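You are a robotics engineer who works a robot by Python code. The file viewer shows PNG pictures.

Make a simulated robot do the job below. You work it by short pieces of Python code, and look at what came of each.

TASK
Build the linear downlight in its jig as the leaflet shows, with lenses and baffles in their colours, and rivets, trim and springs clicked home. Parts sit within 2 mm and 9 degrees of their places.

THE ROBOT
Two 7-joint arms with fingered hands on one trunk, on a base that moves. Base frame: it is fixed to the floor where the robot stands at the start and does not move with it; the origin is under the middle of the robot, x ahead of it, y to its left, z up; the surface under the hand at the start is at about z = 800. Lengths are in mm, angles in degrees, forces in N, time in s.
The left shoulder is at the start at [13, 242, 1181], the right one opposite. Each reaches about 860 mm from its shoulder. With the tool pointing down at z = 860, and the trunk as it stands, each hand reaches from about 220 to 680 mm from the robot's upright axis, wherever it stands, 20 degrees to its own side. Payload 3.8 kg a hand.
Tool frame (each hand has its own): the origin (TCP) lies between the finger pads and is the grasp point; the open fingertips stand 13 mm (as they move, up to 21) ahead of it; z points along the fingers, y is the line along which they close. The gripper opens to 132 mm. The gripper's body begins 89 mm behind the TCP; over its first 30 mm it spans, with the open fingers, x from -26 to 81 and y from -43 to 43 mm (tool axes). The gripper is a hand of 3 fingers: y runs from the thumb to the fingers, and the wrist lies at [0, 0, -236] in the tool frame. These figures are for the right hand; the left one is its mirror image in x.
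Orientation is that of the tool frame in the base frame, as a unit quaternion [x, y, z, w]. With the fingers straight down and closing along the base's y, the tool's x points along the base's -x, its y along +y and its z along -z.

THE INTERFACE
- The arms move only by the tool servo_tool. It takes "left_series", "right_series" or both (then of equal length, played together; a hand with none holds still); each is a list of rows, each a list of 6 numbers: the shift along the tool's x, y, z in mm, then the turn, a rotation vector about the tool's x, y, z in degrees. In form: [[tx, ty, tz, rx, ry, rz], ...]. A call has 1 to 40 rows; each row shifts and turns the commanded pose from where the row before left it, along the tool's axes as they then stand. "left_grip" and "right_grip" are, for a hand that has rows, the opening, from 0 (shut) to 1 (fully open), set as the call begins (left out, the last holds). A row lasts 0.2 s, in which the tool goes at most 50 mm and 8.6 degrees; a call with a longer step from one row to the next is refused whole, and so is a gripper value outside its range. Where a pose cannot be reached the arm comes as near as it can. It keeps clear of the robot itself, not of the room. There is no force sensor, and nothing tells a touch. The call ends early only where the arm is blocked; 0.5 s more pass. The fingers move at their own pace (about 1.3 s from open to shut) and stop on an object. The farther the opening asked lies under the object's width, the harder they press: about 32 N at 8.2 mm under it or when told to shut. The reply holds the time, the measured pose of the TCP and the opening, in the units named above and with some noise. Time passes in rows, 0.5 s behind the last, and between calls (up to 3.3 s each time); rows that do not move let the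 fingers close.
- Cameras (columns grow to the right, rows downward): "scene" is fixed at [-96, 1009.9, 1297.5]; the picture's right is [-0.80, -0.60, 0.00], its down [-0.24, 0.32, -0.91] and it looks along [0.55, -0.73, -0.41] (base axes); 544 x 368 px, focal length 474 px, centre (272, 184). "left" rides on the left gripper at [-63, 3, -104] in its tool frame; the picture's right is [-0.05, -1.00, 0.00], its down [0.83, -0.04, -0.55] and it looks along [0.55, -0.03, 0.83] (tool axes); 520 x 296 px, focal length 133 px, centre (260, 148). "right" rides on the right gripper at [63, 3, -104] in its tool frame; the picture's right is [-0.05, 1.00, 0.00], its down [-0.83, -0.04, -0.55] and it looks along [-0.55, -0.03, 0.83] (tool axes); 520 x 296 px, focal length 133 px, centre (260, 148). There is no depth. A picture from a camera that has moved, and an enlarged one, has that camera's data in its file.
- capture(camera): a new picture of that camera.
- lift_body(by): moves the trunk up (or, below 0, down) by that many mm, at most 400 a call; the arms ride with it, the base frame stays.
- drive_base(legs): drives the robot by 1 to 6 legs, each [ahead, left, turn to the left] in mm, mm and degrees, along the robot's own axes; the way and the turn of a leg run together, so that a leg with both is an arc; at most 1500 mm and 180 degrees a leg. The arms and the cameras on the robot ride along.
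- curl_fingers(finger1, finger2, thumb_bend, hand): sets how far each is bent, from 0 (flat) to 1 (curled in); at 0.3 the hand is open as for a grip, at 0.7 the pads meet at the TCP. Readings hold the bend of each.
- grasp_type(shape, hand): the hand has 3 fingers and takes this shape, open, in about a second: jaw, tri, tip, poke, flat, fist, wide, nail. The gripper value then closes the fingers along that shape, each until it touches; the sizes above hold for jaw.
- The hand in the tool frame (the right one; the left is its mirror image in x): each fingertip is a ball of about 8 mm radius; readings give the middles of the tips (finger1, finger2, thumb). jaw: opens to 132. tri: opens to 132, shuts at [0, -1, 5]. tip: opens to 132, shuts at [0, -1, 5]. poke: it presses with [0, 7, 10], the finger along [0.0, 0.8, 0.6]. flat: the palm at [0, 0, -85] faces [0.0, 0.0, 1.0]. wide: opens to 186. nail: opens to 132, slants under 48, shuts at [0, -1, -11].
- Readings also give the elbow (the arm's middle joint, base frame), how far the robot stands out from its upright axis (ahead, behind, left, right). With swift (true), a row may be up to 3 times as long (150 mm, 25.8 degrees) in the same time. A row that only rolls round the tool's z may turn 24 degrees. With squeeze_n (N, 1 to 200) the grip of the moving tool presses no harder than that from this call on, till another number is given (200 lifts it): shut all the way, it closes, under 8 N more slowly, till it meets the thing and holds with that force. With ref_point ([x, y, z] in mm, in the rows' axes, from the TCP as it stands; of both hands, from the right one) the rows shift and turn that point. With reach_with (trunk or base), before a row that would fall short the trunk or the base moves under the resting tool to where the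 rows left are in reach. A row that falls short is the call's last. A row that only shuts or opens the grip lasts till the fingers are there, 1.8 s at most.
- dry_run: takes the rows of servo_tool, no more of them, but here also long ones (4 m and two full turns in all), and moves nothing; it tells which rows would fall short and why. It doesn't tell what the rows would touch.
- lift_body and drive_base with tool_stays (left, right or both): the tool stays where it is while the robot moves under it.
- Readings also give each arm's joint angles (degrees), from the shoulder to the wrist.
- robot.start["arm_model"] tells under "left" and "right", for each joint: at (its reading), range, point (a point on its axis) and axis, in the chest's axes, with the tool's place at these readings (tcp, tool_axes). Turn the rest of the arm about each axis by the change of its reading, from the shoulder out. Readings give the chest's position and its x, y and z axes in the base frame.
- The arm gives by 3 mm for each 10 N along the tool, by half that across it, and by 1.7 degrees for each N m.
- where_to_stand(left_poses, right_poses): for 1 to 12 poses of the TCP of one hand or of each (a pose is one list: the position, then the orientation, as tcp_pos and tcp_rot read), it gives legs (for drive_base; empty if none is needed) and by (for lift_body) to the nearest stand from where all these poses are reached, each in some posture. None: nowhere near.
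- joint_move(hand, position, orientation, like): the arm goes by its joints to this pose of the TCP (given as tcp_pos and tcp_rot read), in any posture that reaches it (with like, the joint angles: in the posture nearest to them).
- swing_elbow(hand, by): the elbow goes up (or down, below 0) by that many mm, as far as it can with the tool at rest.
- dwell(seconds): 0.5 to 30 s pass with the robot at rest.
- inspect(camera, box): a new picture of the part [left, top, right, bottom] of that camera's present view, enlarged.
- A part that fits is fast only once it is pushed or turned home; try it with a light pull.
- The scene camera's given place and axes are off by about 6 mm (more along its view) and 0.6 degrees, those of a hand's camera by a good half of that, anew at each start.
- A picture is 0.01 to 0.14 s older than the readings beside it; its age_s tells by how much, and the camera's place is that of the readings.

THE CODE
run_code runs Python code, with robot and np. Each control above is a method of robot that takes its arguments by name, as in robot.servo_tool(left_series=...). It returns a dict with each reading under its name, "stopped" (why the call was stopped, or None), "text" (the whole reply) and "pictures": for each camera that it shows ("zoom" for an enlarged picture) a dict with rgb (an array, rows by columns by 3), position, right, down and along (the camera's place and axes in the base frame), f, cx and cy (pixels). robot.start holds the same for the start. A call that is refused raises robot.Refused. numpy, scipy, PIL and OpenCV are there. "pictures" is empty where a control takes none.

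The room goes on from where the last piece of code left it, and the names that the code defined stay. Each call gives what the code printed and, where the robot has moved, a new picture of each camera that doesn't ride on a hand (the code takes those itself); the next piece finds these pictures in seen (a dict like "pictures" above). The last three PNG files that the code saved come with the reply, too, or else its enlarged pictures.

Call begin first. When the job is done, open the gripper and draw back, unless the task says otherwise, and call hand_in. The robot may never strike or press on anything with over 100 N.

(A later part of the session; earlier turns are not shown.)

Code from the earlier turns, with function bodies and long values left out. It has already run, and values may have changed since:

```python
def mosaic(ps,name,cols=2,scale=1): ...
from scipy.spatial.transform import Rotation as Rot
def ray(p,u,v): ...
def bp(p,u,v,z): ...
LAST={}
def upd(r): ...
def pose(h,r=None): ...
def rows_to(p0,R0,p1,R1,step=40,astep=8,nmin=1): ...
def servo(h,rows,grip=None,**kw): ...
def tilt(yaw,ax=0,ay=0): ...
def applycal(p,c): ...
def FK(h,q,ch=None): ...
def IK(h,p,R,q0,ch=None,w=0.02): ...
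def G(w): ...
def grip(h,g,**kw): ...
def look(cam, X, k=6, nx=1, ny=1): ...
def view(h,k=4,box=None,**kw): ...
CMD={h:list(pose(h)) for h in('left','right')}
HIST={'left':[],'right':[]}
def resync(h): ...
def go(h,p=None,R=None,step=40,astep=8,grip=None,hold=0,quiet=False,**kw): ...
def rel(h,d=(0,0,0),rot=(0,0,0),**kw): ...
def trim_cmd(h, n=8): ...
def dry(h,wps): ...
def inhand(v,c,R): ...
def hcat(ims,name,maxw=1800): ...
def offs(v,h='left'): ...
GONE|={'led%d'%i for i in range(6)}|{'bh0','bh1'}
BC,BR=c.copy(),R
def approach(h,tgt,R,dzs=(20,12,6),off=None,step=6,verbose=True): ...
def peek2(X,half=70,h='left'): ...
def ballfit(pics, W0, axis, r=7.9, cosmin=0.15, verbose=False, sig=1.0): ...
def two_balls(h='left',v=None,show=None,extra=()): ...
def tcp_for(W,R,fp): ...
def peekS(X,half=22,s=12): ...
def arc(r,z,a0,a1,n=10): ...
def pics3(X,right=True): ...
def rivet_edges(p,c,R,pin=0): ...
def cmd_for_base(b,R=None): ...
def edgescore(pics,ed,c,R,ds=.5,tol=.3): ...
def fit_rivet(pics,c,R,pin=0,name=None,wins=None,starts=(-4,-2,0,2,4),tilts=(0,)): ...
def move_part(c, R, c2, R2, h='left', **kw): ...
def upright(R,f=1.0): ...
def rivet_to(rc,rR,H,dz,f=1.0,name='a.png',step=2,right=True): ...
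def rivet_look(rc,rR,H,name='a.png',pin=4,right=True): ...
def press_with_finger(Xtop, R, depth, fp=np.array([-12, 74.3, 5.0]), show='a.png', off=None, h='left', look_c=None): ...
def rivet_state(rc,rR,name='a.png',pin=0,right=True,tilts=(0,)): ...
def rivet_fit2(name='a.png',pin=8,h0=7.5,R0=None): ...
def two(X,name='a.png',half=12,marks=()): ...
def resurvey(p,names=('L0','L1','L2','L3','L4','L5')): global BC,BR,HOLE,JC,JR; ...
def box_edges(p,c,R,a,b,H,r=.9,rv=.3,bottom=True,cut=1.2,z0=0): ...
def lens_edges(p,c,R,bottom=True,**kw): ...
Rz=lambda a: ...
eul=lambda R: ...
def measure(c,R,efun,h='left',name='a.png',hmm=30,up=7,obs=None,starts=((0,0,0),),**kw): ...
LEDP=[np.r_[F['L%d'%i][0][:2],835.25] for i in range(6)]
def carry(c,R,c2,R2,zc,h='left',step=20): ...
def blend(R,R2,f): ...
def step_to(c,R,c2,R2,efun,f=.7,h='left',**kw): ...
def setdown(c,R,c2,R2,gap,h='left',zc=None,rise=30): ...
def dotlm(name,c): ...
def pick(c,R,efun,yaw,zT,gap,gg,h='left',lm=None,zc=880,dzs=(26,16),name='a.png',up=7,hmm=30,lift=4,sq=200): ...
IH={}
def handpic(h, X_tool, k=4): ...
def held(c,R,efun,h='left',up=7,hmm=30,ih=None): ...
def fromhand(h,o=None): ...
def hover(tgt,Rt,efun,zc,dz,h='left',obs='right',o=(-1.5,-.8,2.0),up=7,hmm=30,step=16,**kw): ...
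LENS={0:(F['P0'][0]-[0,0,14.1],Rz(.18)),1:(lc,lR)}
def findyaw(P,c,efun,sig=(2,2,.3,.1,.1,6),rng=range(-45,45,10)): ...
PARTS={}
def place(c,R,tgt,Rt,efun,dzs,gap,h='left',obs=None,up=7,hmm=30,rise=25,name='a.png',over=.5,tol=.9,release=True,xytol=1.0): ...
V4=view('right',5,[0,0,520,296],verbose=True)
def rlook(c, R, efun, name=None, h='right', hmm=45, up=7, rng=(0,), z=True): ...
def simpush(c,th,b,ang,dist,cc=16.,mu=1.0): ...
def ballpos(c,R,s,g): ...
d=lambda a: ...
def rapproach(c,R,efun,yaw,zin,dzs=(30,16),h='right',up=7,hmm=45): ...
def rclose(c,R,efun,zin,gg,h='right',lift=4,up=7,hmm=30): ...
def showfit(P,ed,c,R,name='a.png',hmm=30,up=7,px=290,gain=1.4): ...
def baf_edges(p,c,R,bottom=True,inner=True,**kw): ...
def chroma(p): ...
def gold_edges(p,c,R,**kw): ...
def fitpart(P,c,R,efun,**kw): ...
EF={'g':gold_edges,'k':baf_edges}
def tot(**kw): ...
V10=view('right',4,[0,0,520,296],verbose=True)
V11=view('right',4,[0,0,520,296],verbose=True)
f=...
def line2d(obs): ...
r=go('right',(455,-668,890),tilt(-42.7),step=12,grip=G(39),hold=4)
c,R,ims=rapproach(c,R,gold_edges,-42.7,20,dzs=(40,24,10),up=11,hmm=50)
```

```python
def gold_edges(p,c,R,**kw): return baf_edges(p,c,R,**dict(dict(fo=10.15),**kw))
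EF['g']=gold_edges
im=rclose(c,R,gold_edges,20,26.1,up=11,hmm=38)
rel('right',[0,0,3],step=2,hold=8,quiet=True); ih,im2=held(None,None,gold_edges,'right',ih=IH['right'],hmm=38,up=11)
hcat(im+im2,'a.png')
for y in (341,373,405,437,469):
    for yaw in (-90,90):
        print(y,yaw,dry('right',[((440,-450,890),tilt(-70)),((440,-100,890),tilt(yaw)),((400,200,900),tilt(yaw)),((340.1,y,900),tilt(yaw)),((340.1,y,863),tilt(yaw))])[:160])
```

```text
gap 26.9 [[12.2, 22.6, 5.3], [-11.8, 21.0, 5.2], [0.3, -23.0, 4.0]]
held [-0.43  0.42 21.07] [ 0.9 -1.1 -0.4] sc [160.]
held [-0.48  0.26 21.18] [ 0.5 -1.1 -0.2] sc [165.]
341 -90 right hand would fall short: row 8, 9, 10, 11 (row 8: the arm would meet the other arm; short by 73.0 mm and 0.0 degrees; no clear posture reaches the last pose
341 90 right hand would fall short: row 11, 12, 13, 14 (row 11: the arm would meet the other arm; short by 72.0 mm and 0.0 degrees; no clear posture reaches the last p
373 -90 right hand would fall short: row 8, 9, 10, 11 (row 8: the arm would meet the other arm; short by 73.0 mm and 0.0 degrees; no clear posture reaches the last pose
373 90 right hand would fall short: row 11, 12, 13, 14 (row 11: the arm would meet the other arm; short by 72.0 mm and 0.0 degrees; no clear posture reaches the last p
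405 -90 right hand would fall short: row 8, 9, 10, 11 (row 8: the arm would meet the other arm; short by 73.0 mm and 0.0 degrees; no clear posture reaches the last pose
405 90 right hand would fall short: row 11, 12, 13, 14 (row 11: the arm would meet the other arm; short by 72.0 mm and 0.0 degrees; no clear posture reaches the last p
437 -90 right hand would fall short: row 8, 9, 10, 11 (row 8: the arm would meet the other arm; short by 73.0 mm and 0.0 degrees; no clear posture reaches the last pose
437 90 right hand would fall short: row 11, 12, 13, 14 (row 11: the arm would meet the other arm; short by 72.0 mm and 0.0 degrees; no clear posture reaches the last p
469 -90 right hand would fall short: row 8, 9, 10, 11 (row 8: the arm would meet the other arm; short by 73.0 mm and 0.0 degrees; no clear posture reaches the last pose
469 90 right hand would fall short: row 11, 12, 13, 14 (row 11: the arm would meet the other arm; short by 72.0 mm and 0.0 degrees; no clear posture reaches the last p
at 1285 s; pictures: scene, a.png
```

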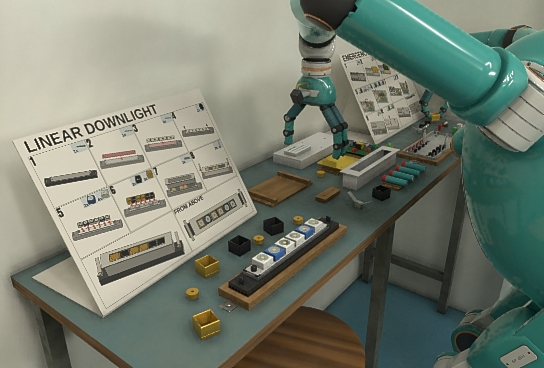

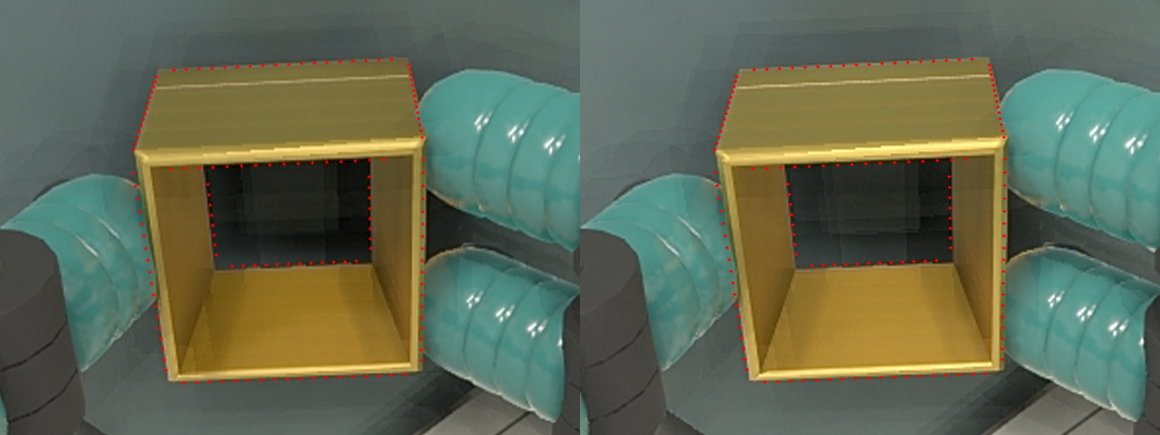

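```python
rel('right',[-4,4,25],step=4,quiet=True); rel('right',[-6,20,35],step=7,quiet=True)
go('left',(385,540,960),tilt(90),step=30,quiet=True)
for p,R_ in [((440,-450,888),tilt(-70)),((440,-100,888),tilt(-90)),((432,190,880),tilt(-90))]:
    r=go('right',p,R_,step=18,astep=3,quiet=True); assert not r['stopped']; print(r['right_finger_gap'],(pose('right')[0]-p).round(1),r['right_elbow'])
    assert r['right_finger_gap']>26
go('right',(432,190,832),step=5,hold=2,quiet=True)
c,R=fromhand('right',np.array([-2.5,0,0]))
c,R,v,im=measure(c,R,gold_edges,h='right',up=11,hmm=38,starts=((0,0,0),(1.5,0,0),(-1.5,0,0),(0,1.5,0),(0,-1.5,0),(0,0,1.5),(0,0,-1.5)))
rel('right',[0,0,800.6-c[2]-.6],step=1.5,hold=3,quiet=True); grip('right',G(40)); rel('right',hold=3,quiet=True); rel('right',[0,0,40],step=5,quiet=True)
c,R,v,im=measure(np.r_[c[:2],800.6],R,gold_edges,h='right',up=11,hmm=38,name='b.png'); PARTS['g2']=(c,R)
go('right',(430,-100,920),step=30,quiet=True)
go('right',(440,-470,900),tilt(-50),step=30,grip=G(100),hold=5,quiet=True); print(LAST['right_elbow'])
```

```text
26.8 [-0.6 -0.6 -2.1] [159.6, -544.7, 1176.3]
26.8 [-1.9  0.5 -0.4] [360.3, -387.7, 1097.4]
26.8 [-4.3 -0.6 -0.6] [372.1, -104.6, 1102.0]
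part [428.2  190.19 809.59] [ 1.66  0.38 -0.1 ] sc [ 96. 126.] in hand [-0.89  0.1  22.24] [ -0.66  -1.47 179.99] off [-4.    1.01 -0.16  0.19 -0.27 -0.12] 1
part [428.39 189.36 800.32] [ 1.08  1.36 -0.93] sc [137. 145.] in hand [-1.27 -0.55 61.08] [  -1.69   -0.86 -179.18] off [-3.41  0.4  -1.01  0.22 -0.34 -0.14] 1
[149.8, -542.7, 1181.7]
at 1318 s; pictures: scene, a.png, b.png
```

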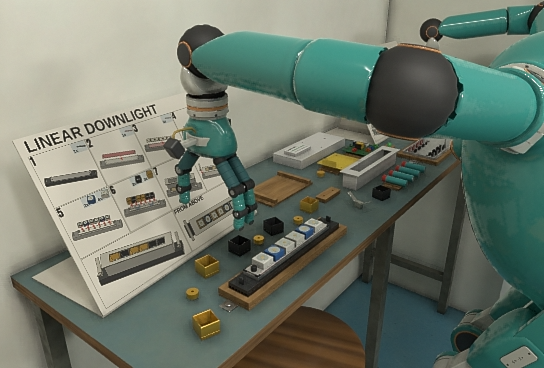

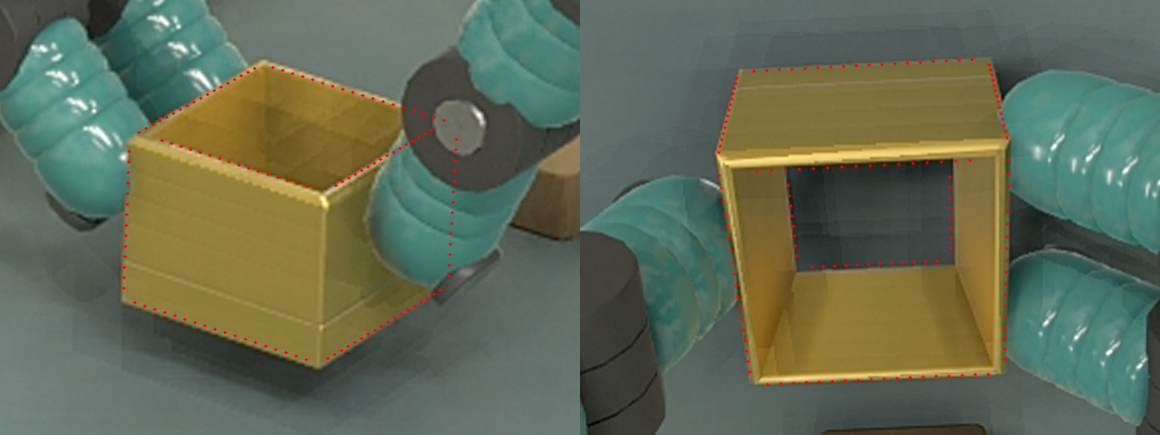

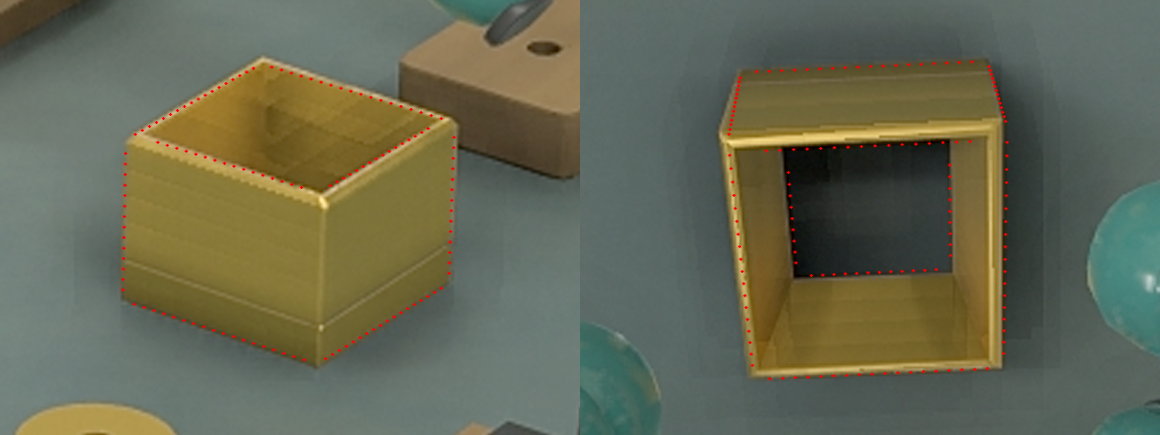

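```python
go('right',(400,-300,950),tilt(-70),step=30,quiet=True)
def gold_edges(p,c,R,**kw): return baf_edges(p,c,R,**dict(dict(inner=False),**kw))
EF['g']=gold_edges
BZ=843.6; GW=26.5
BT=[np.r_[(LENS[i][0][:2]*.6+LEDP[i][:2]*.4),BZ] for i in range(6)]; print(np.round(np.array(BT)-np.array(LEDP),2))
c,R=PARTS['k2']
bc,bR=pick(c,R,baf_edges,90+eul(R)[2],820.3,40,26.1,lift=4,zc=900,dzs=(36,22),up=11,hmm=38)
if abs(IH['left'][0][0])<1.5 and 18<IH['left'][0][2]<23:
    GONE.add('P5')
    bc,bR=hover(BT[5],BR,baf_edges,862,16,name='b.png',obs=None,o=(-.5,-1,0),up=11,hmm=38)
```

```text
[[ 0.01 -0.37  8.35]
 [-0.21 -0.35  8.35]
 [-0.18  0.09  8.35]
 [-0.29 -0.07  8.35]
 [ 0.17  0.02  8.35]
 [ 0.18  0.05  8.35]]
part [432.38 317.71 800.64] [  0.15   0.01 -18.51] sc [154. 170.] in hand [-0.24 -1.3  55.43] [0.2  0.15 0.5 ] off [-1.3  -0.18 -0.22  0.35  0.1   0.3 ] 5
part [432.29 317.82 800.72] [  0.12  -0.02 -18.62] sc [128. 155.] in hand [-0.74  0.58 41.48] [ 0.   -0.2   0.05] off [-1.15 -0.92 -0.32  0.27  0.1   0.03] 4
part [432.48 317.62 800.61] [  0.31  -0.1  -18.55] sc [ 74. 148.] in hand [-0.47 -0.9  19.86] [-0.11 -0.38  0.06] off [-2.09 -0.86 -0.11  0.18 -0.07  0.29] 4
trim [ 1.06  0.12 -0.17]
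gap 27.5 [[-12.0, 21.9, 4.1], [12.0, 22.2, 5.4], [-0.4, -21.6, 3.9]]
held [ 0.19  0.09 19.26] [-0.5  2.4  1.1] sc [144.]
held [-0.06  0.07 19.47] [ 0.2 -0.1  0.8] sc [151.]
part [339.69 309.96 856.27] [ 1.51  4.03 -2.04] sc [ 50. 103.] in hand [-0.47 -2.51 23.09] [-3.66 -1.22  2.91] off [-3.17 -0.77  0.3   0.34  0.21  0.05] 3
err [-0.56  0.92 12.67]
at 1339 s; pictures: scene, a.png, b.png
```

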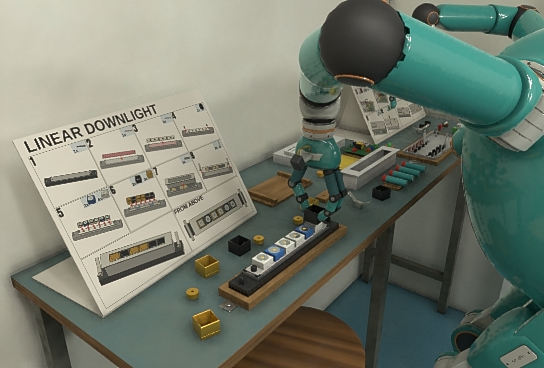

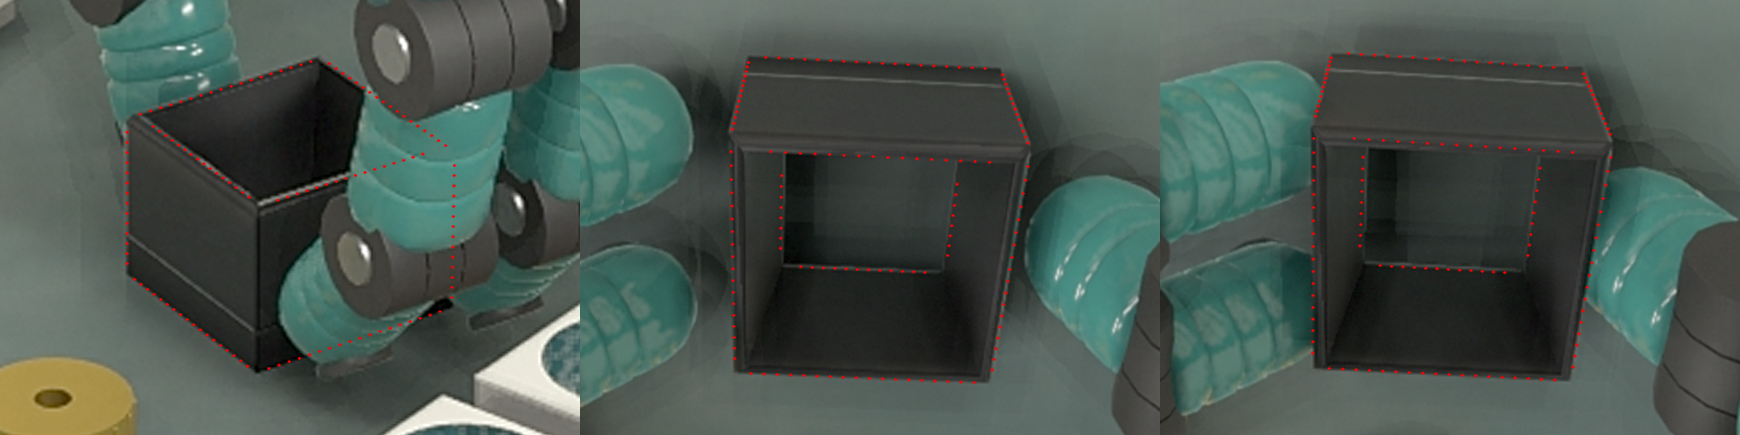

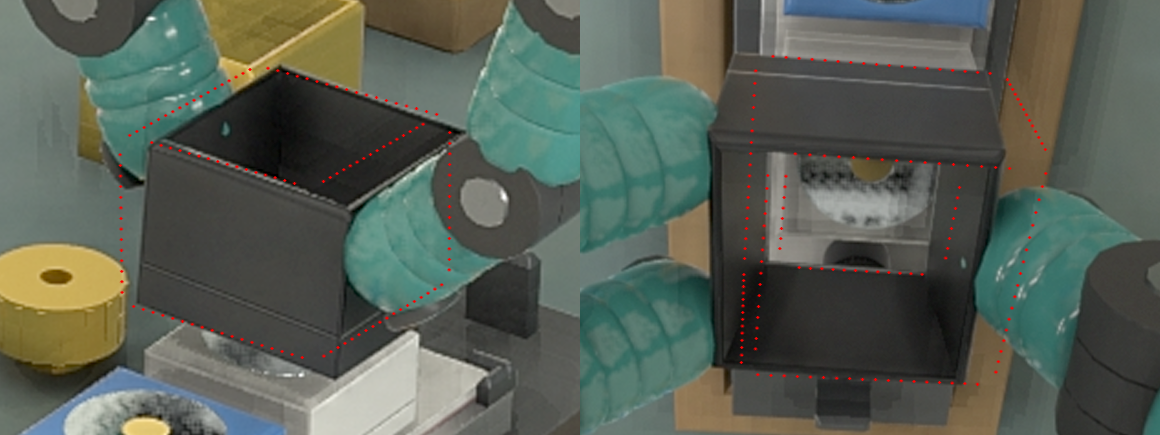

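```python
def measure_held(efun,h='left',name='a.png',hmm=38,up=11,obs=None,starts=((0,0,0),(0,0,1.2),(0,0,-1.2),(1,0,0),(-1,0,0),(0,1,0),(0,-1,0)),tilts=(0,)):
    v=view(h,3,[0,0,520,197],verbose=False,sig=(1.2,.12)); T,Rt=v['tcpm']; c=T+Rt.apply(IH[h][0]); R=Rt*IH[h][1]
    P=[look('scene',c+[0,0,up]),applycal(look(h,c+[0,0,up],k=4),v['dc'])]
    if obs: vr=view(obs,3,[0,0,520,296],verbose=False); P.append(applycal(look(obs,c+[0,0,up]),vr['dc']))
    c,R,ed,sc=max((fitpart(P,c+np.array(s,float),Rot.from_rotvec(Rt.apply([t,0,0]),degrees=True)*R,efun) for s in starts for t in tilts),key=lambda f:sum(f[3]))
    ims=showfit(P,ed,c,R,name,hmm=hmm,up=up); IH[h]=inhand(v,c,R); e=eul(IH[h][1]*tilt(90)); e[2]=(e[2]+45)%90-45
    print('part',c.round(2),eul(R).round(1),'sc',np.round(sc),'in hand',IH[h][0].round(2),e.round(1),'off',offs(v,h)[:3].round(1),v['nlm'])
    return c,R,v,ims
IH['left']=(IH['left'][0]+[0,0,2],IH['left'][1])
bc,bR,v,im=measure_held(baf_edges,starts=((0,0,0),(0,0,1.5),(0,0,-1.5),(0,0,-3),(1,0,0),(-1,0,0)),tilts=(-4,0,4)); print(LAST['left_finger_gap'],LAST['left_fingertips'])
```

```text
part [337.47 309.77 855.77] [ 1.2 -0.9  0.2] sc [118. 144.] in hand [-0.3  -0.29 23.61] [ 1.3 -0.9  0.5] off [-3.2 -0.8  0.3] 3
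27.1 [[-11.1, 22.3, 5.5], [11.9, 21.7, 4.6], [0.4, -22.7, 3.6]]
at 1340 s; pictures: scene, a.png
```

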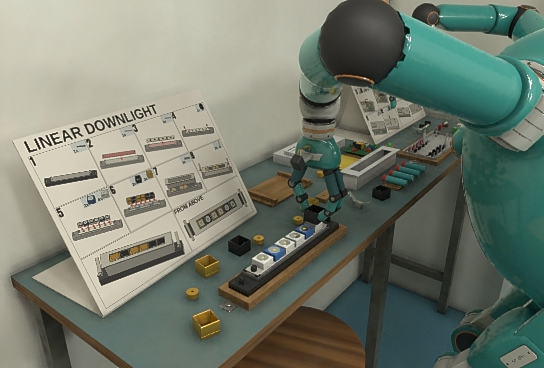

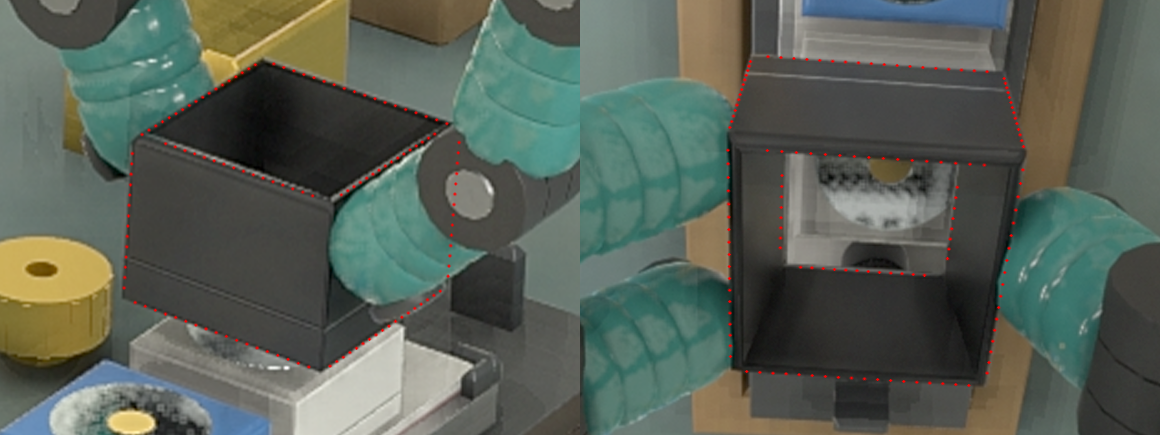

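```python
def place2(c,R,tgt,Rt,efun,steps,gap,h='left',obs=None,up=11,hmm=38,rise=30,name='a.png',over=.5,tol=1.0,xytol=1.1,release=True):
    ims=[]; cur=lambda c,R:(CMD[h][1].inv().apply(c-CMD[h][0]),CMD[h][1].inv()*R); K=[cur(c,R)]
    def goto(d,step,hold=2):
        w=np.linspace(1,2,len(K)); m=np.average([k[0] for k in K],0,w); m[2]=K[-1][0][2]; mr=Rot.concatenate([k[1] for k in K]).mean(weights=w)
        Rh=Rt*mr.inv(); r=go(h,tgt+d-Rh.apply(m),Rh,step=step,astep=2,hold=hold,quiet=True); assert not r['stopped']
    for d_ in steps:
        d_=np.array(d_,float); goto(d_,4); c,R,v,im=measure_held(efun,h=h,obs=obs,name=None,up=up,hmm=hmm); print(' err',(c-tgt-d_).round(2)); K.append(cur(c,R))
    ims+=im
    goto(np.r_[0,0,d_[2]-.5],2,0); goto(np.array([0,0,-over]),1.5)
    c,R,v,im=measure_held(efun,h=h,obs=obs,name=None,up=up,hmm=hmm,starts=((0,0,0),(0,0,1.2),(0,0,2.5),(0,0,4),(1,0,0),(-1,0,0),(0,1,0),(0,-1,0))); print(' down',(c-tgt).round(2)); ims+=im
    ok=abs(c[2]-tgt[2])<tol and np.abs((c-tgt)[:2]).max()<xytol
    if ok and release:
        grip(h,G(gap)); rel(h,hold=3,quiet=True); rel(h,[0,0,rise],step=4,hold=1,quiet=True)
        c,R,v,im=measure(c,R,efun,h=h,obs=obs,name=None,up=up,hmm=hmm,starts=((0,0,0),(0,0,-1),(.8,0,0),(-.8,0,0))); print(' FINAL',(c-tgt).round(2),eul(R).round(1)); ims+=im
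    else: print('NOT RELEASED')
    mosaic([np.vstack(ims[i:i+len(im)]) for i in range(0,len(ims),len(im))],name,cols=3,scale=.9); return c,R,ok
bc,bR,ok=place2(bc,bR,BT[5],BR,baf_edges,[(0,0,10),(0,0,6.8)],40)
BAF={5:(bc,bR)}
```

```text
part [341.5  308.76 853.99] [ 0.2 -0.2  0.1] sc [118. 146.] in hand [-0.3  -0.34 23.66] [ 1.3 -1.1  0.6] off [-2.  -1.   0.8] 3
 err [ 1.25 -0.28  0.39]
part [341.67 308.76 849.89] [ 0.3 -0.8  0.4] sc [107. 150.] in hand [-0.28 -0.52 23.77] [ 1.9 -1.2  0.3] off [-1.3 -1.2  0.4] 3
 err [ 1.42 -0.28 -0.51]
part [340.58 308.27 843.08] [ 0.1 -0.1 -0.2] sc [ 91. 147.] in hand [-0.34 -0.43 23.66] [ 1.6 -1.3  0.4] off [-1.6 -1.8  0.3] 3
 down [ 0.34 -0.77 -0.52]
part [340.51 308.42 842.85] [ 0.16  1.1  -0.64] sc [142. 169.] in hand [-0.87 -0.78 54.4 ] [ 0.41 -1.4   0.8 ] off [-1.24 -1.52  0.84  0.26  0.03  0.03] 3
 FINAL [ 0.26 -0.61 -0.75] [ 0.2  1.1 -0.6]
at 1349 s; pictures: scene, a.png
```

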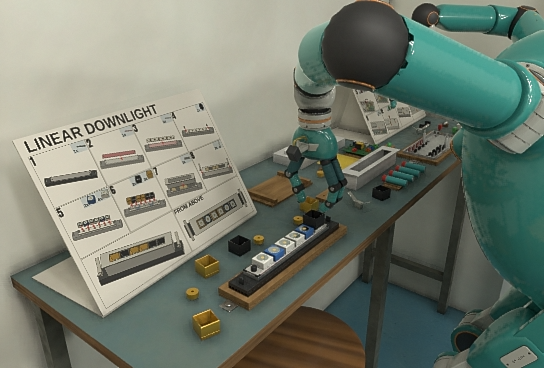

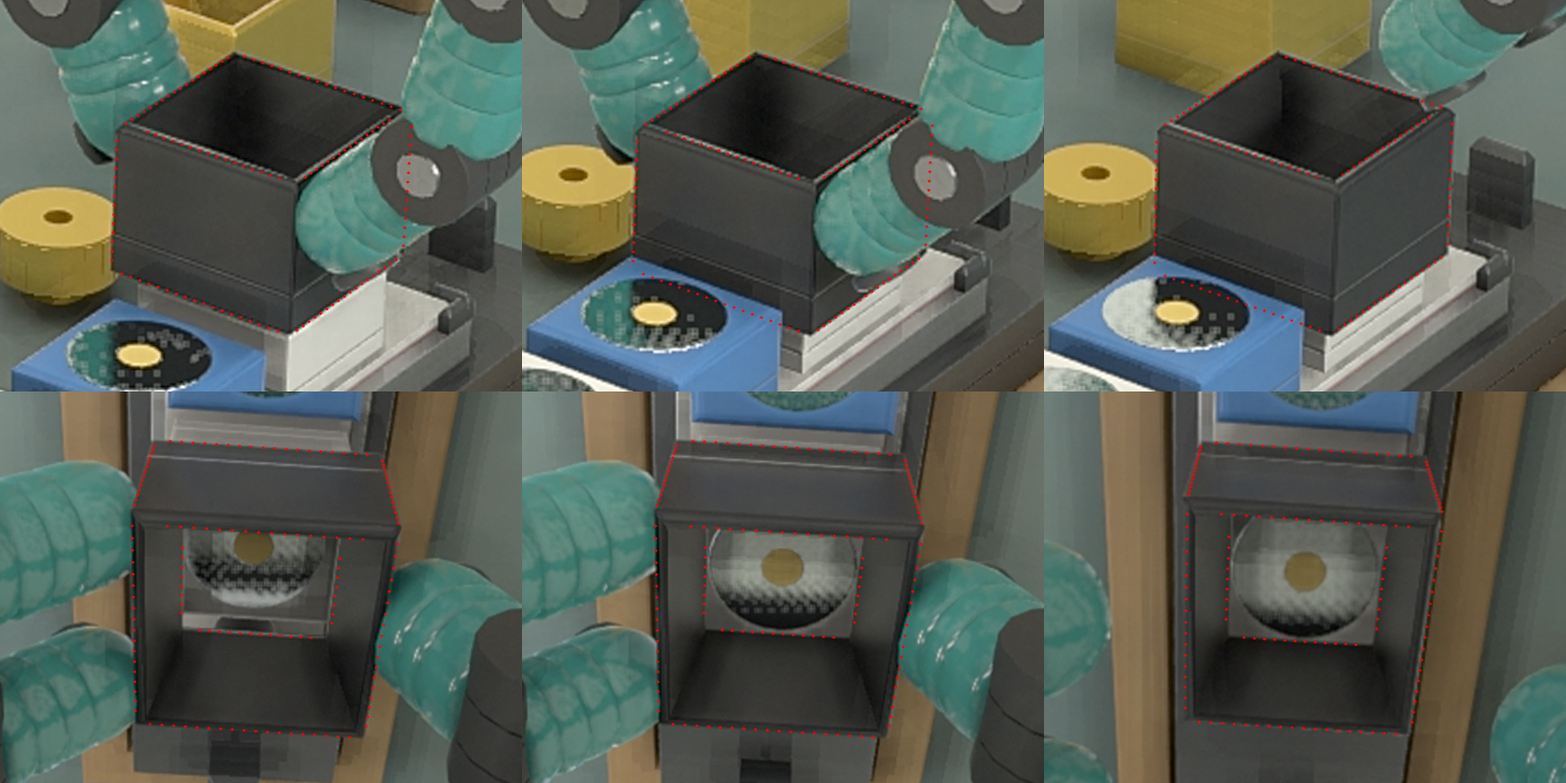

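```python
BZ=843.0
for b in BT: b[2]=BZ
def hover2(tgt,Rt,efun,zc,d_,h='left',obs=None,o=(-1.5,-1,0),up=11,hmm=38,step=16,name='b.png'):
    c,R=fromhand(h,np.array(o)); move_part(c,R,np.r_[c[:2],zc],R,h=h,step=6,quiet=True); held(c,R,efun,h,ih=IH[h],up=up,hmm=hmm)
    assert LAST[h+'_finger_gap']>GW-1.5,'lost'
    c,R=fromhand(h,np.array(o)); c3=np.r_[(tgt+d_)[:2],zc]; move_part(c,R,c3,Rt,h=h,step=step,astep=4,quiet=True)
    rel(h,[0,0,tgt[2]+d_[2]-zc],step=4,hold=2,quiet=True)
    c,R,v,_=measure_held(efun,h=h,obs=obs,up=up,hmm=hmm,name=name,starts=((0,0,0),(0,0,1.5),(0,0,-1.5),(0,0,-3),(1,0,0),(-1,0,0),(0,1,0),(0,-1,0))); print('err',(c-tgt-d_).round(2)); return c,R
def do_baffle(k,i,zc=900):
    c,R=PARTS[k]; ef=EF[k[0]]
    c,R=pick(c,R,ef,90+eul(R)[2],c[2]+22.8,40,26.1,lift=4,zc=zc,dzs=(36,22),up=11,hmm=38)
    assert abs(IH['left'][0][0])<1.5 and 20<IH['left'][0][2]<25.5
    GONE.add('P%d'%i)
    return hover2(BT[i],BR,ef,874,np.array([0,3,28.]))
bc,bR=do_baffle('k1',4)
```

```text
part [437.27 419.46 800.81] [ 0.15  0.07 -1.4 ] sc [175. 170.] in hand [-0.4  -0.32 58.88] [-0.09 -0.31  0.02] off [-0.44 -0.01  0.21 -0.16 -0.01  0.21] 3
part [437.28 419.45 800.77] [ 0.25  0.03 -1.43] sc [145. 173.] in hand [-1.22 -0.94 44.58] [-0.06 -0.32  0.01] off [-1.51 -0.95  0.1  -0.23 -0.04  0.37] 3
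part [437.4  419.3  800.65] [ 0.23  0.15 -1.93] sc [124. 160.] in hand [-0.23 -1.66 23.54] [0.12 0.25 0.44] off [-2.41 -1.02  0.88  0.3   0.23  0.22] 3
trim [ 1.56  0.39 -0.73]
gap 28.9 [[-12.5, 22.0, 6.2], [12.8, 22.2, 5.4], [-0.4, -22.9, 4.1]]
held [ 0.39 -0.19 23.66] [ 1.1  3.1 -0.8] sc [161.]
held [-0.05 -0.   23.13] [ 0.7  0.1 -0.3] sc [150.]
part [341.13 343.18 871.37] [-0.8 -0.7  0.4] sc [107. 135.] in hand [ 0.45 -0.49 23.42] [ 1.6  0.9 -0.8] off [-1.  -1.3  0.7] 3
err [ 0.86 -0.83  0.37]
at 1369 s; pictures: scene, a.png, b.png
```

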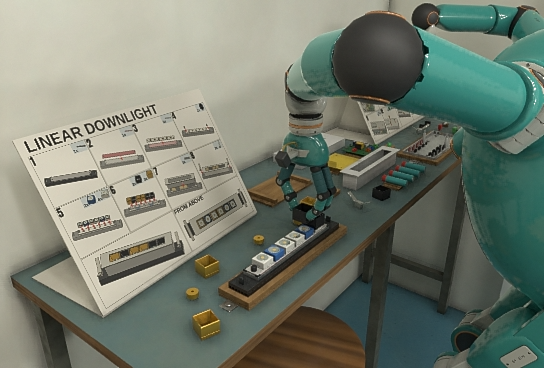

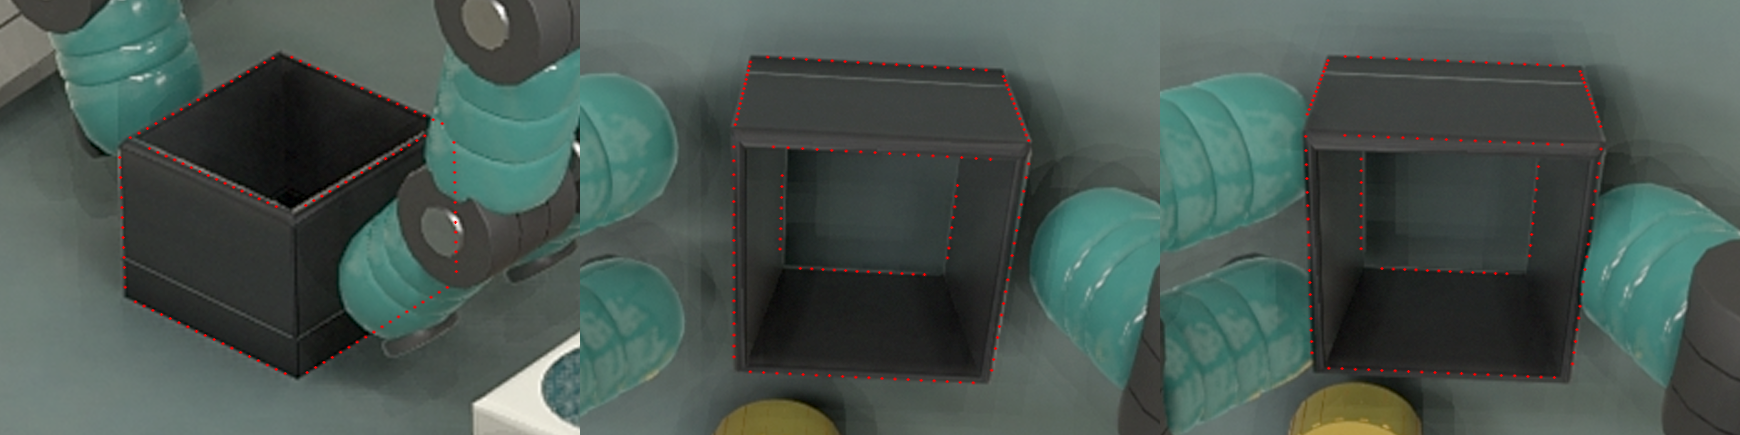

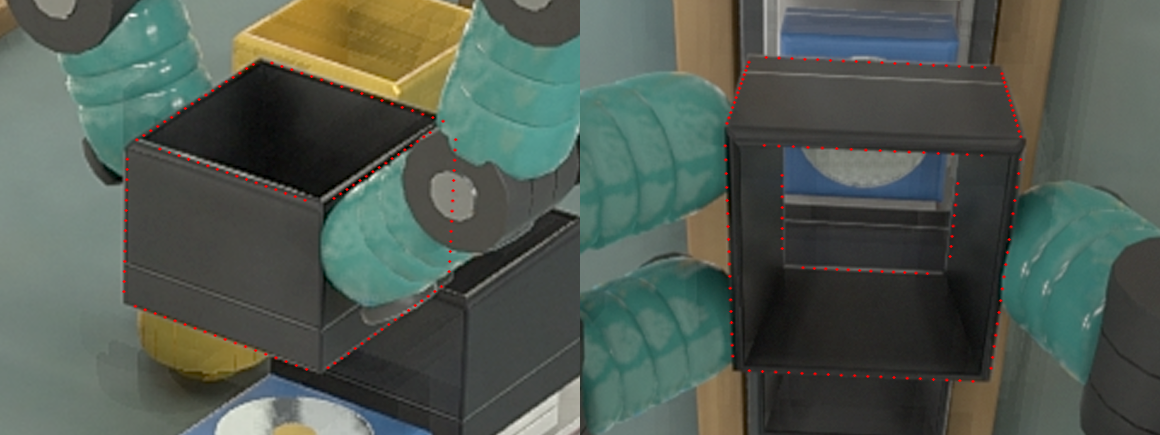

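```python
STEPS=[(0,2,16),(0,.5,10),(0,0,7.3)]
bc,bR,ok=place2(bc,bR,BT[4],BR,baf_edges,STEPS,40); BAF[4]=(bc,bR)
```

```text
part [338.73 343.2  859.48] [ 1.   1.2 -0.6] sc [114. 136.] in hand [-0.01 -0.02 22.75] [ 0.3 -0.1 -0.4] off [-2.2 -1.6  0.5] 3
 err [-1.54  0.19  0.48]
part [340.52 341.55 854.  ] [ 0.7  0.1 -0.3] sc [127. 138.] in hand [-0.03 -0.1  22.76] [ 0.5 -0.2 -0.4] off [-1.5 -1.8  1.5] 3
 err [0.25 0.04 1.  ]
part [339.78 340.92 850.17] [0.4 0.4 0.3] sc [125. 140.] in hand [-0.03 -0.16 22.83] [ 0.6 -0.2 -0.4] off [-2.  -1.9  1.4] 3
 err [-0.49 -0.09 -0.13]
part [340.93 341.4  842.91] [ 0.2 -0.2 -0.1] sc [105. 144.] in hand [-0.07 -0.12 22.53] [ 0.8 -0.4 -0.6] off [-1.  -1.4  1.5] 3
 down [ 0.66  0.39 -0.09]
part [340.1  341.7  843.71] [ 0.33  0.8  -0.7 ] sc [113. 152.] in hand [-0.53  0.26 50.59] [-0.15 -0.46  0.05] off [-1.16 -1.48  0.38 -0.02  0.17 -0.1 ] 3
 FINAL [-0.17  0.69  0.71] [ 0.3  0.8 -0.7]
at 1381 s; pictures: scene, a.png
```

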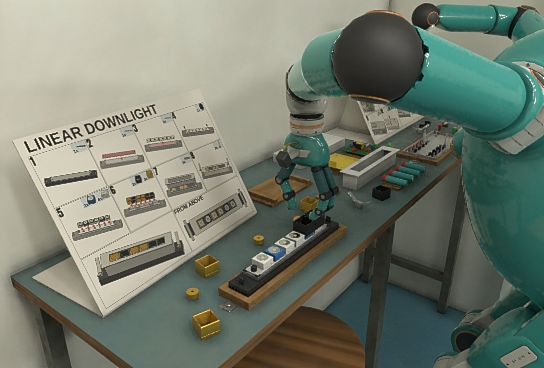

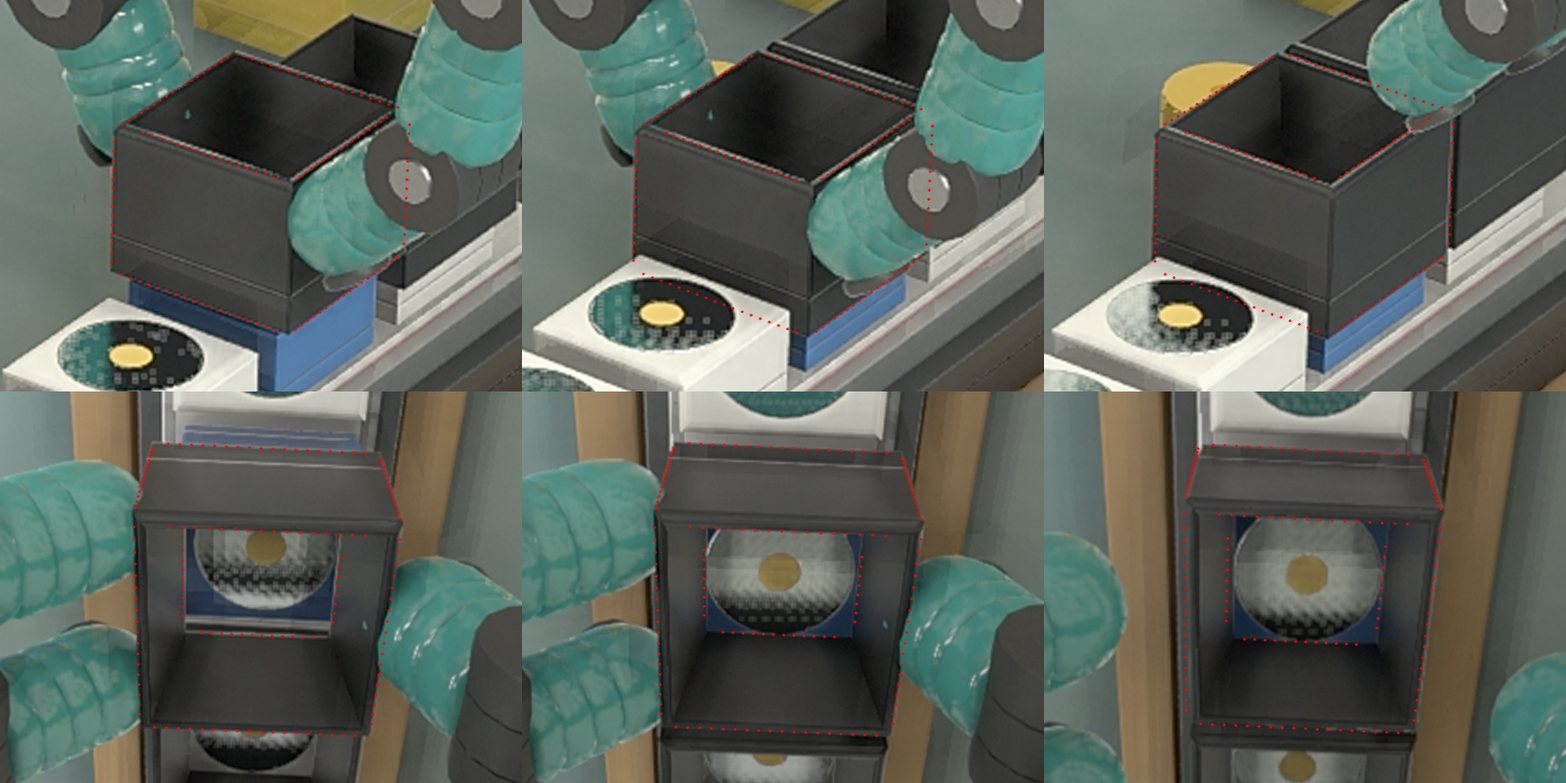

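```python
PARTS['g2']=(np.array([428.3,189.7,800.6]),Rz(-.5))
bc,bR=do_baffle('g2',3,zc=910)
```

```text
part [428.2  189.76 800.59] [ 0.04 -0.34  0.2 ] sc [88. 83.] in hand [-1.14 -1.71 59.7 ] [ 0.38 -0.14 -0.38] off [-1.77 -0.97  0.89 -0.1   0.03  0.32] 1
part [428.16 189.91 800.62] [-0.1  -0.29 -0.04] sc [72. 97.] in hand [-0.33 -0.19 45.18] [ 0.3   0.01 -0.64] off [-2.1  -1.01  1.29 -0.18  0.03  0.14] 1
part [428.14 189.9  800.61] [-0.18 -0.3  -0.07] sc [72. 97.] in hand [ 0.45 -0.79 43.08] [ 0.31  0.1  -0.61] off [-2.73 -0.46 21.38 -0.23  0.04 -0.41] 1
trim [  0.77  -0.53 -20.29]
gap 26.2 [[-12.4, 20.9, 5.5], [11.5, 21.5, 4.8], [0.1, -21.7, 3.5]]
held [-0.32  0.46 23.92] [-1.1 -5.3  0.3] sc [52.]
held [ 2.05 -0.15 23.6 ] [-2.7 -3.7  1. ] sc [21.]
part [338.34 378.28 891.17] [ 2.1  3.2 -0. ] sc [14. 31.] in hand [ 0.22  1.4  25.13] [-5.7 -5.4  0.7] off [-1.4 -0.5 21.9] 4
err [-1.51  2.37 20.17]
at 1400 s; pictures: scene, a.png, b.png
```

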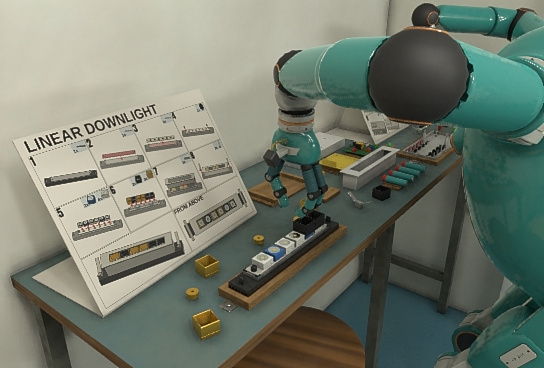

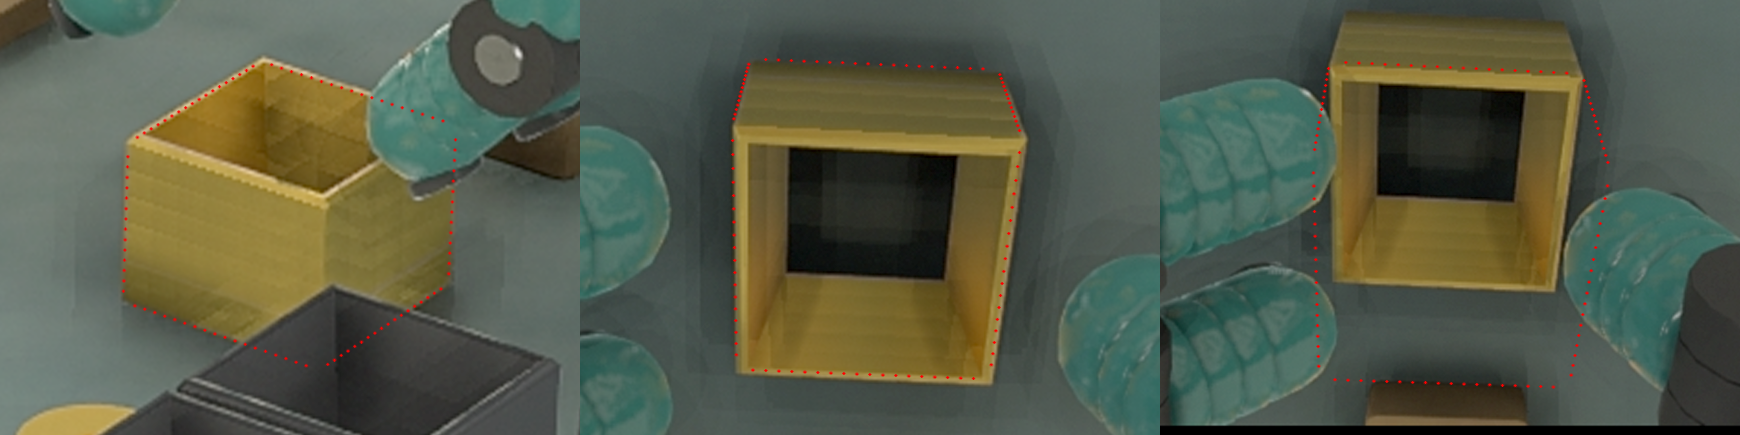

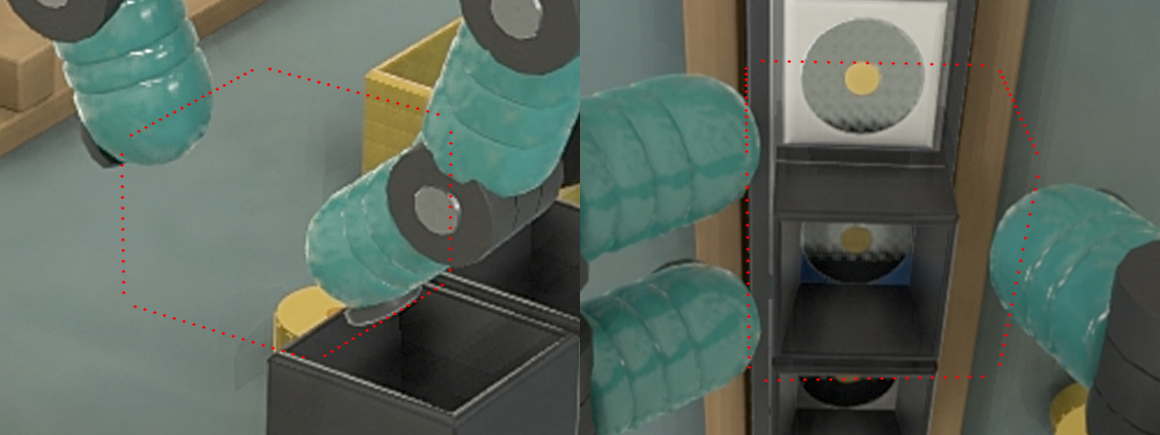

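```python
r=upd(robot.dwell(seconds=.5)); print(r['text']); print(CMD['left'][0], CMD['right'][0])
resync('left'); print(dry('left',[((428,190,910),tilt(90)),((428,190,845),tilt(90)),((428,190,823),tilt(90))]))
```

```text
time: 1400.9
left_tcp_pos: [338.8, 381.5, 915.2]
left_tcp_rot: [0.709, -0.704, 0.038, 0.006]
left_finger_gap: 26.2
left_shape: jaw
left_bend: [0.62, 0.62, 0.62]
left_fingertips: [[-12.4, 20.9, 5.5], [11.5, 21.5, 4.8], [0.1, -21.7, 3.5]]
left_joint angles: [-46.9, 103.3, 65.5, 126.3, -78.5, 75.1, 37.8]
left_elbow: [79.3, 551.8, 1202.1]
right_tcp_pos: [397.8, -299.4, 950.2]
right_tcp_rot: [0.573, 0.82, 0.0, -0.002]
right_finger_gap: 99.3
right_shape: jaw
right_bend: [0.4, 0.4, 0.4]
right_fingertips: [[12.4, 57.4, 4.5], [-11.9, 57.9, 5.6], [-0.4, -58.9, 4.6]]
right_joint angles: [78.5, 90.9, -43.9, 124.8, 101.0, -94.1, 35.7]
right_elbow: [208.9, -531.3, 1158.4]
trunk travel left (down, up): [-415.0, 67.0]
robot x, y, heading: [2.6, -0.3, -0.0]
stands out: [474.0, 280.0, 627.0, 596.0]
chest position: [26.6, 0.0, 1118.3]
chest axes: [[0.9308, 0.0, -0.3655], [0.0, 1.0, 0.0], [0.3655, 0.0, 0.9308]]
[340.04 380.51 894.39] [ 400. -300.  950.]
every row is in reach
at 1401 s; pictures: scene
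```

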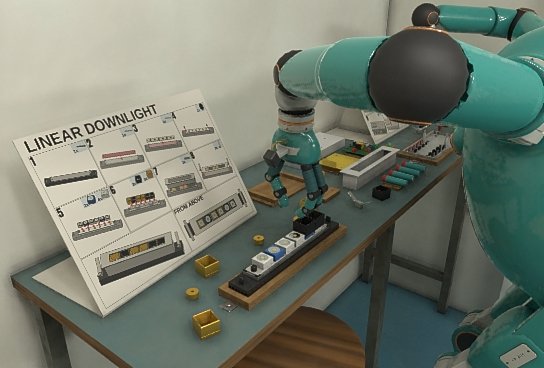

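```python
def go(h,p=None,R=None,step=40,astep=8,grip=None,hold=0,quiet=False,tol=7,**kw):
    p0,R0=CMD[h]; p=p0 if p is None else np.array(p,float); R=R0 if R is None else R
    rows=rows_to(p0,R0,p,R,step,astep)+[[0]*6]*hold
    for i in range(0,len(rows),40):
        r=servo(h,rows[i:i+40],grip,**kw)
        if r['stopped']:
            print('at',pose(h)[0],'aim',p); resync(h); raise RuntimeError('stopped: '+str(r['stopped']))
        if not r['text'].startswith('time'): print('NOTE:',r['text'].split('time:')[0][:400])
    CMD[h]=[p.copy(),R]
    e=pose(h)[0]-p; ea=(pose(h)[1]*R.inv()).as_rotvec(degrees=True); HIST[h].append(np.r_[e,ea])
    if np.linalg.norm(e)>tol or np.linalg.norm(ea)>3:
        print(r['text']); resync(h); raise RuntimeError('off by %s %s'%(e,ea))
    if not quiet and (np.linalg.norm(e)>3.5 or np.linalg.norm(ea)>1): print('go: off by',e,ea)
    return r
GONE.discard('P3')
go('left',(380,380,950),tilt(90),step=15,grip=G(40),hold=2)
r=upd(robot.lift_body(by=65,tool_stays='both')); print(r['text'])
resync('left'); resync('right'); trim_cmd('left',6); trim_cmd('right',6)
go('left',(380,380,950),tilt(90)); go('right',(400,-300,950),tilt(-70))
print(dry('left',[((428,190,910),tilt(90)),((428,190,845),tilt(90)),((428,190,823),tilt(90))]))
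```

```text
time: 1403.9
left_tcp_pos: [379.3, 379.1, 950.9]
left_tcp_rot: [0.709, -0.706, 0.001, 0.003]
left_finger_gap: 39.0
left_shape: jaw
left_bend: [0.58, 0.58, 0.58]
left_fingertips: [[-12.4, 27.9, 4.6], [12.8, 27.5, 6.2], [0.9, -28.5, 3.8]]
left_joint angles: [-59.9, 126.3, 57.4, 108.6, -72.6, 65.8, 33.6]
left_elbow: [134.0, 509.9, 1302.7]
right_tcp_pos: [396.1, -300.2, 950.1]
right_tcp_rot: [0.573, 0.82, -0.001, -0.002]
right_finger_gap: 99.3
right_shape: jaw
right_bend: [0.4, 0.4, 0.4]
right_fingertips: [[12.4, 57.4, 4.5], [-11.9, 57.9, 5.6], [-0.4, -58.9, 4.6]]
right_joint angles: [67.8, 80.9, -54.7, 117.8, 91.7, -88.6, 32.6]
right_elbow: [194.0, -517.7, 1195.7]
trunk travel left (down, up): [-475.0, 7.0]
robot x, y, heading: [2.6, -0.3, -0.0]
stands out: [473.0, 280.0, 587.0, 587.0]
chest position: [-9.3, 0.4, 1177.0]
chest axes: [[0.9862, 0.0, -0.1655], [0.0, 1.0, 0.0], [0.1655, 0.0, 0.9862]]
trim left [ 0.6  -0.82 -0.5   0.   -0.11  0.  ] sd [0.37 0.68 0.24 0.   0.08 0.  ]
trim right [ 1.03  0.47  0.55  0.09 -0.07 -0.03] sd [0.83 0.73 0.98 0.   0.   0.06]
left hand would fall short: row 2, 3, 4 (row 2: joint 1, 2 at its end (1 is at the shoulder); short by 65.0 mm and 0.0 degrees; another posture of the arm reaches the last pose; with reach_with the robot looks for a place from which the rows are in reach)
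at 1412 s; pictures: scene
```

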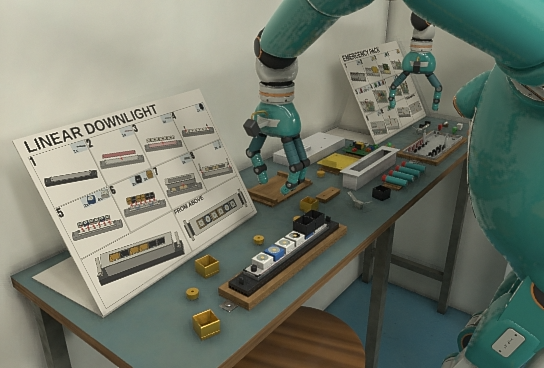

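```python
for i in range(2):
    r=upd(robot.swing_elbow(hand='left',by=-70)); print(r['stopped'],r['left_joint angles'],r['left_elbow'],r['left_tcp_pos'])
print(CMD['left'][0])
print(dry('left',[((428,190,910),tilt(90)),((428,190,845),tilt(90)),((428,190,823),tilt(90))]))
```

```text
None [-59.0, 127.3, 55.0, 108.3, -72.4, 64.7, 33.1] [135.8, 506.1, 1308.0] [379.1, 381.1, 951.0]
None [-63.1, 125.8, 60.9, 108.6, -74.2, 66.8, 33.8] [131.1, 510.9, 1297.7] [378.7, 381.2, 951.0]
[380. 380. 950.]
left hand would fall short: row 2, 3, 4 (row 2: joint 1, 2 at its end (1 is at the shoulder); short by 65.0 mm and 0.0 degrees; another posture of the arm reaches the last pose; with reach_with the robot looks for a place from which the rows are in reach)
at 1414 s; pictures: scene
```

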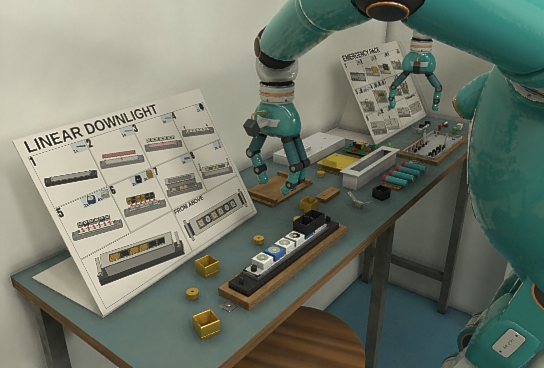

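```python
go('left',(340,420,1000),tilt(90),step=20,hold=2)
q0=np.array(LAST['left_joint angles']); print(q0)
for tp in ((340,420,1000),(360,400,1020)):
  for like in ([50,100,-45,115,-80,70,10],[30,110,-30,115,-75,65,15]):
    q1,err=IK('left',np.array(tp,float),tilt(90),np.array(like,float)); print(tp,q1.round(0),round(err,1))
    for s in (.2,.4,.6,.8):
        T,Rt,pts=FK('left',q0+(q1-q0)*s); print('   ',T.round(0),'wrist',pts[5].round(0),'elbow',pts[3].round(0))
```

```text
[-58.7 114.6  62.8 112.  -73.9  76.9  28.7]
(340, 420, 1000) [ 52. 105. -44. 118. -76.  82.  31.] 0.0
    [ 334.  438. 1005.] wrist [ 331.  430. 1241.] elbow [  58.  539. 1296.]
    [ 331.  447. 1006.] wrist [ 327.  438. 1242.] elbow [  51.  543. 1290.]
    [ 331.  446. 1003.] wrist [ 327.  440. 1239.] elbow [  51.  547. 1281.]
    [ 335.  436. 1000.] wrist [ 332.  434. 1236.] elbow [  58.  549. 1273.]
(340, 420, 1000) [ 39. 103. -29. 118. -77.  85.  32.] 0.0
    [ 334.  438. 1007.] wrist [ 331.  431. 1243.] elbow [  57.  539. 1295.]
    [ 330.  447. 1008.] wrist [ 325.  439. 1244.] elbow [  49.  544. 1287.]
    [ 330.  447. 1005.] wrist [ 325.  441. 1241.] elbow [  49.  549. 1276.]
    [ 333.  437. 1001.] wrist [ 331.  435. 1238.] elbow [  57.  552. 1265.]
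(360, 400, 1020) [ 59.  99. -44. 116. -77.  89.  35.] 0.0
    [ 334.  443. 1011.] wrist [ 330.  436. 1248.] elbow [  53.  541. 1293.]
    [ 333.  451. 1014.] wrist [ 326.  445. 1251.] elbow [  46.  547. 1280.]
    [ 338.  444. 1013.] wrist [ 331.  444. 1249.] elbow [  53.  552. 1264.]
    [ 348.  424. 1013.] wrist [ 344.  428. 1249.] elbow [  72.  553. 1253.]
(360, 400, 1020) [ 49.  97. -32. 116. -79.  93.  36.] 0.0
    [ 333.  445. 1013.] wrist [ 328.  437. 1249.] elbow [  51.  542. 1291.]
    [ 331.  454. 1017.] wrist [ 324.  448. 1253.] elbow [  43.  549. 1276.]
    [ 335.  447. 1015.] wrist [ 328.  447. 1251.] elbow [  49.  555. 1256.]
    [ 346.  427. 1014.] wrist [ 342.  431. 1250.] elbow [  70.  555. 1240.]
at 1415 s; pictures: scene
```

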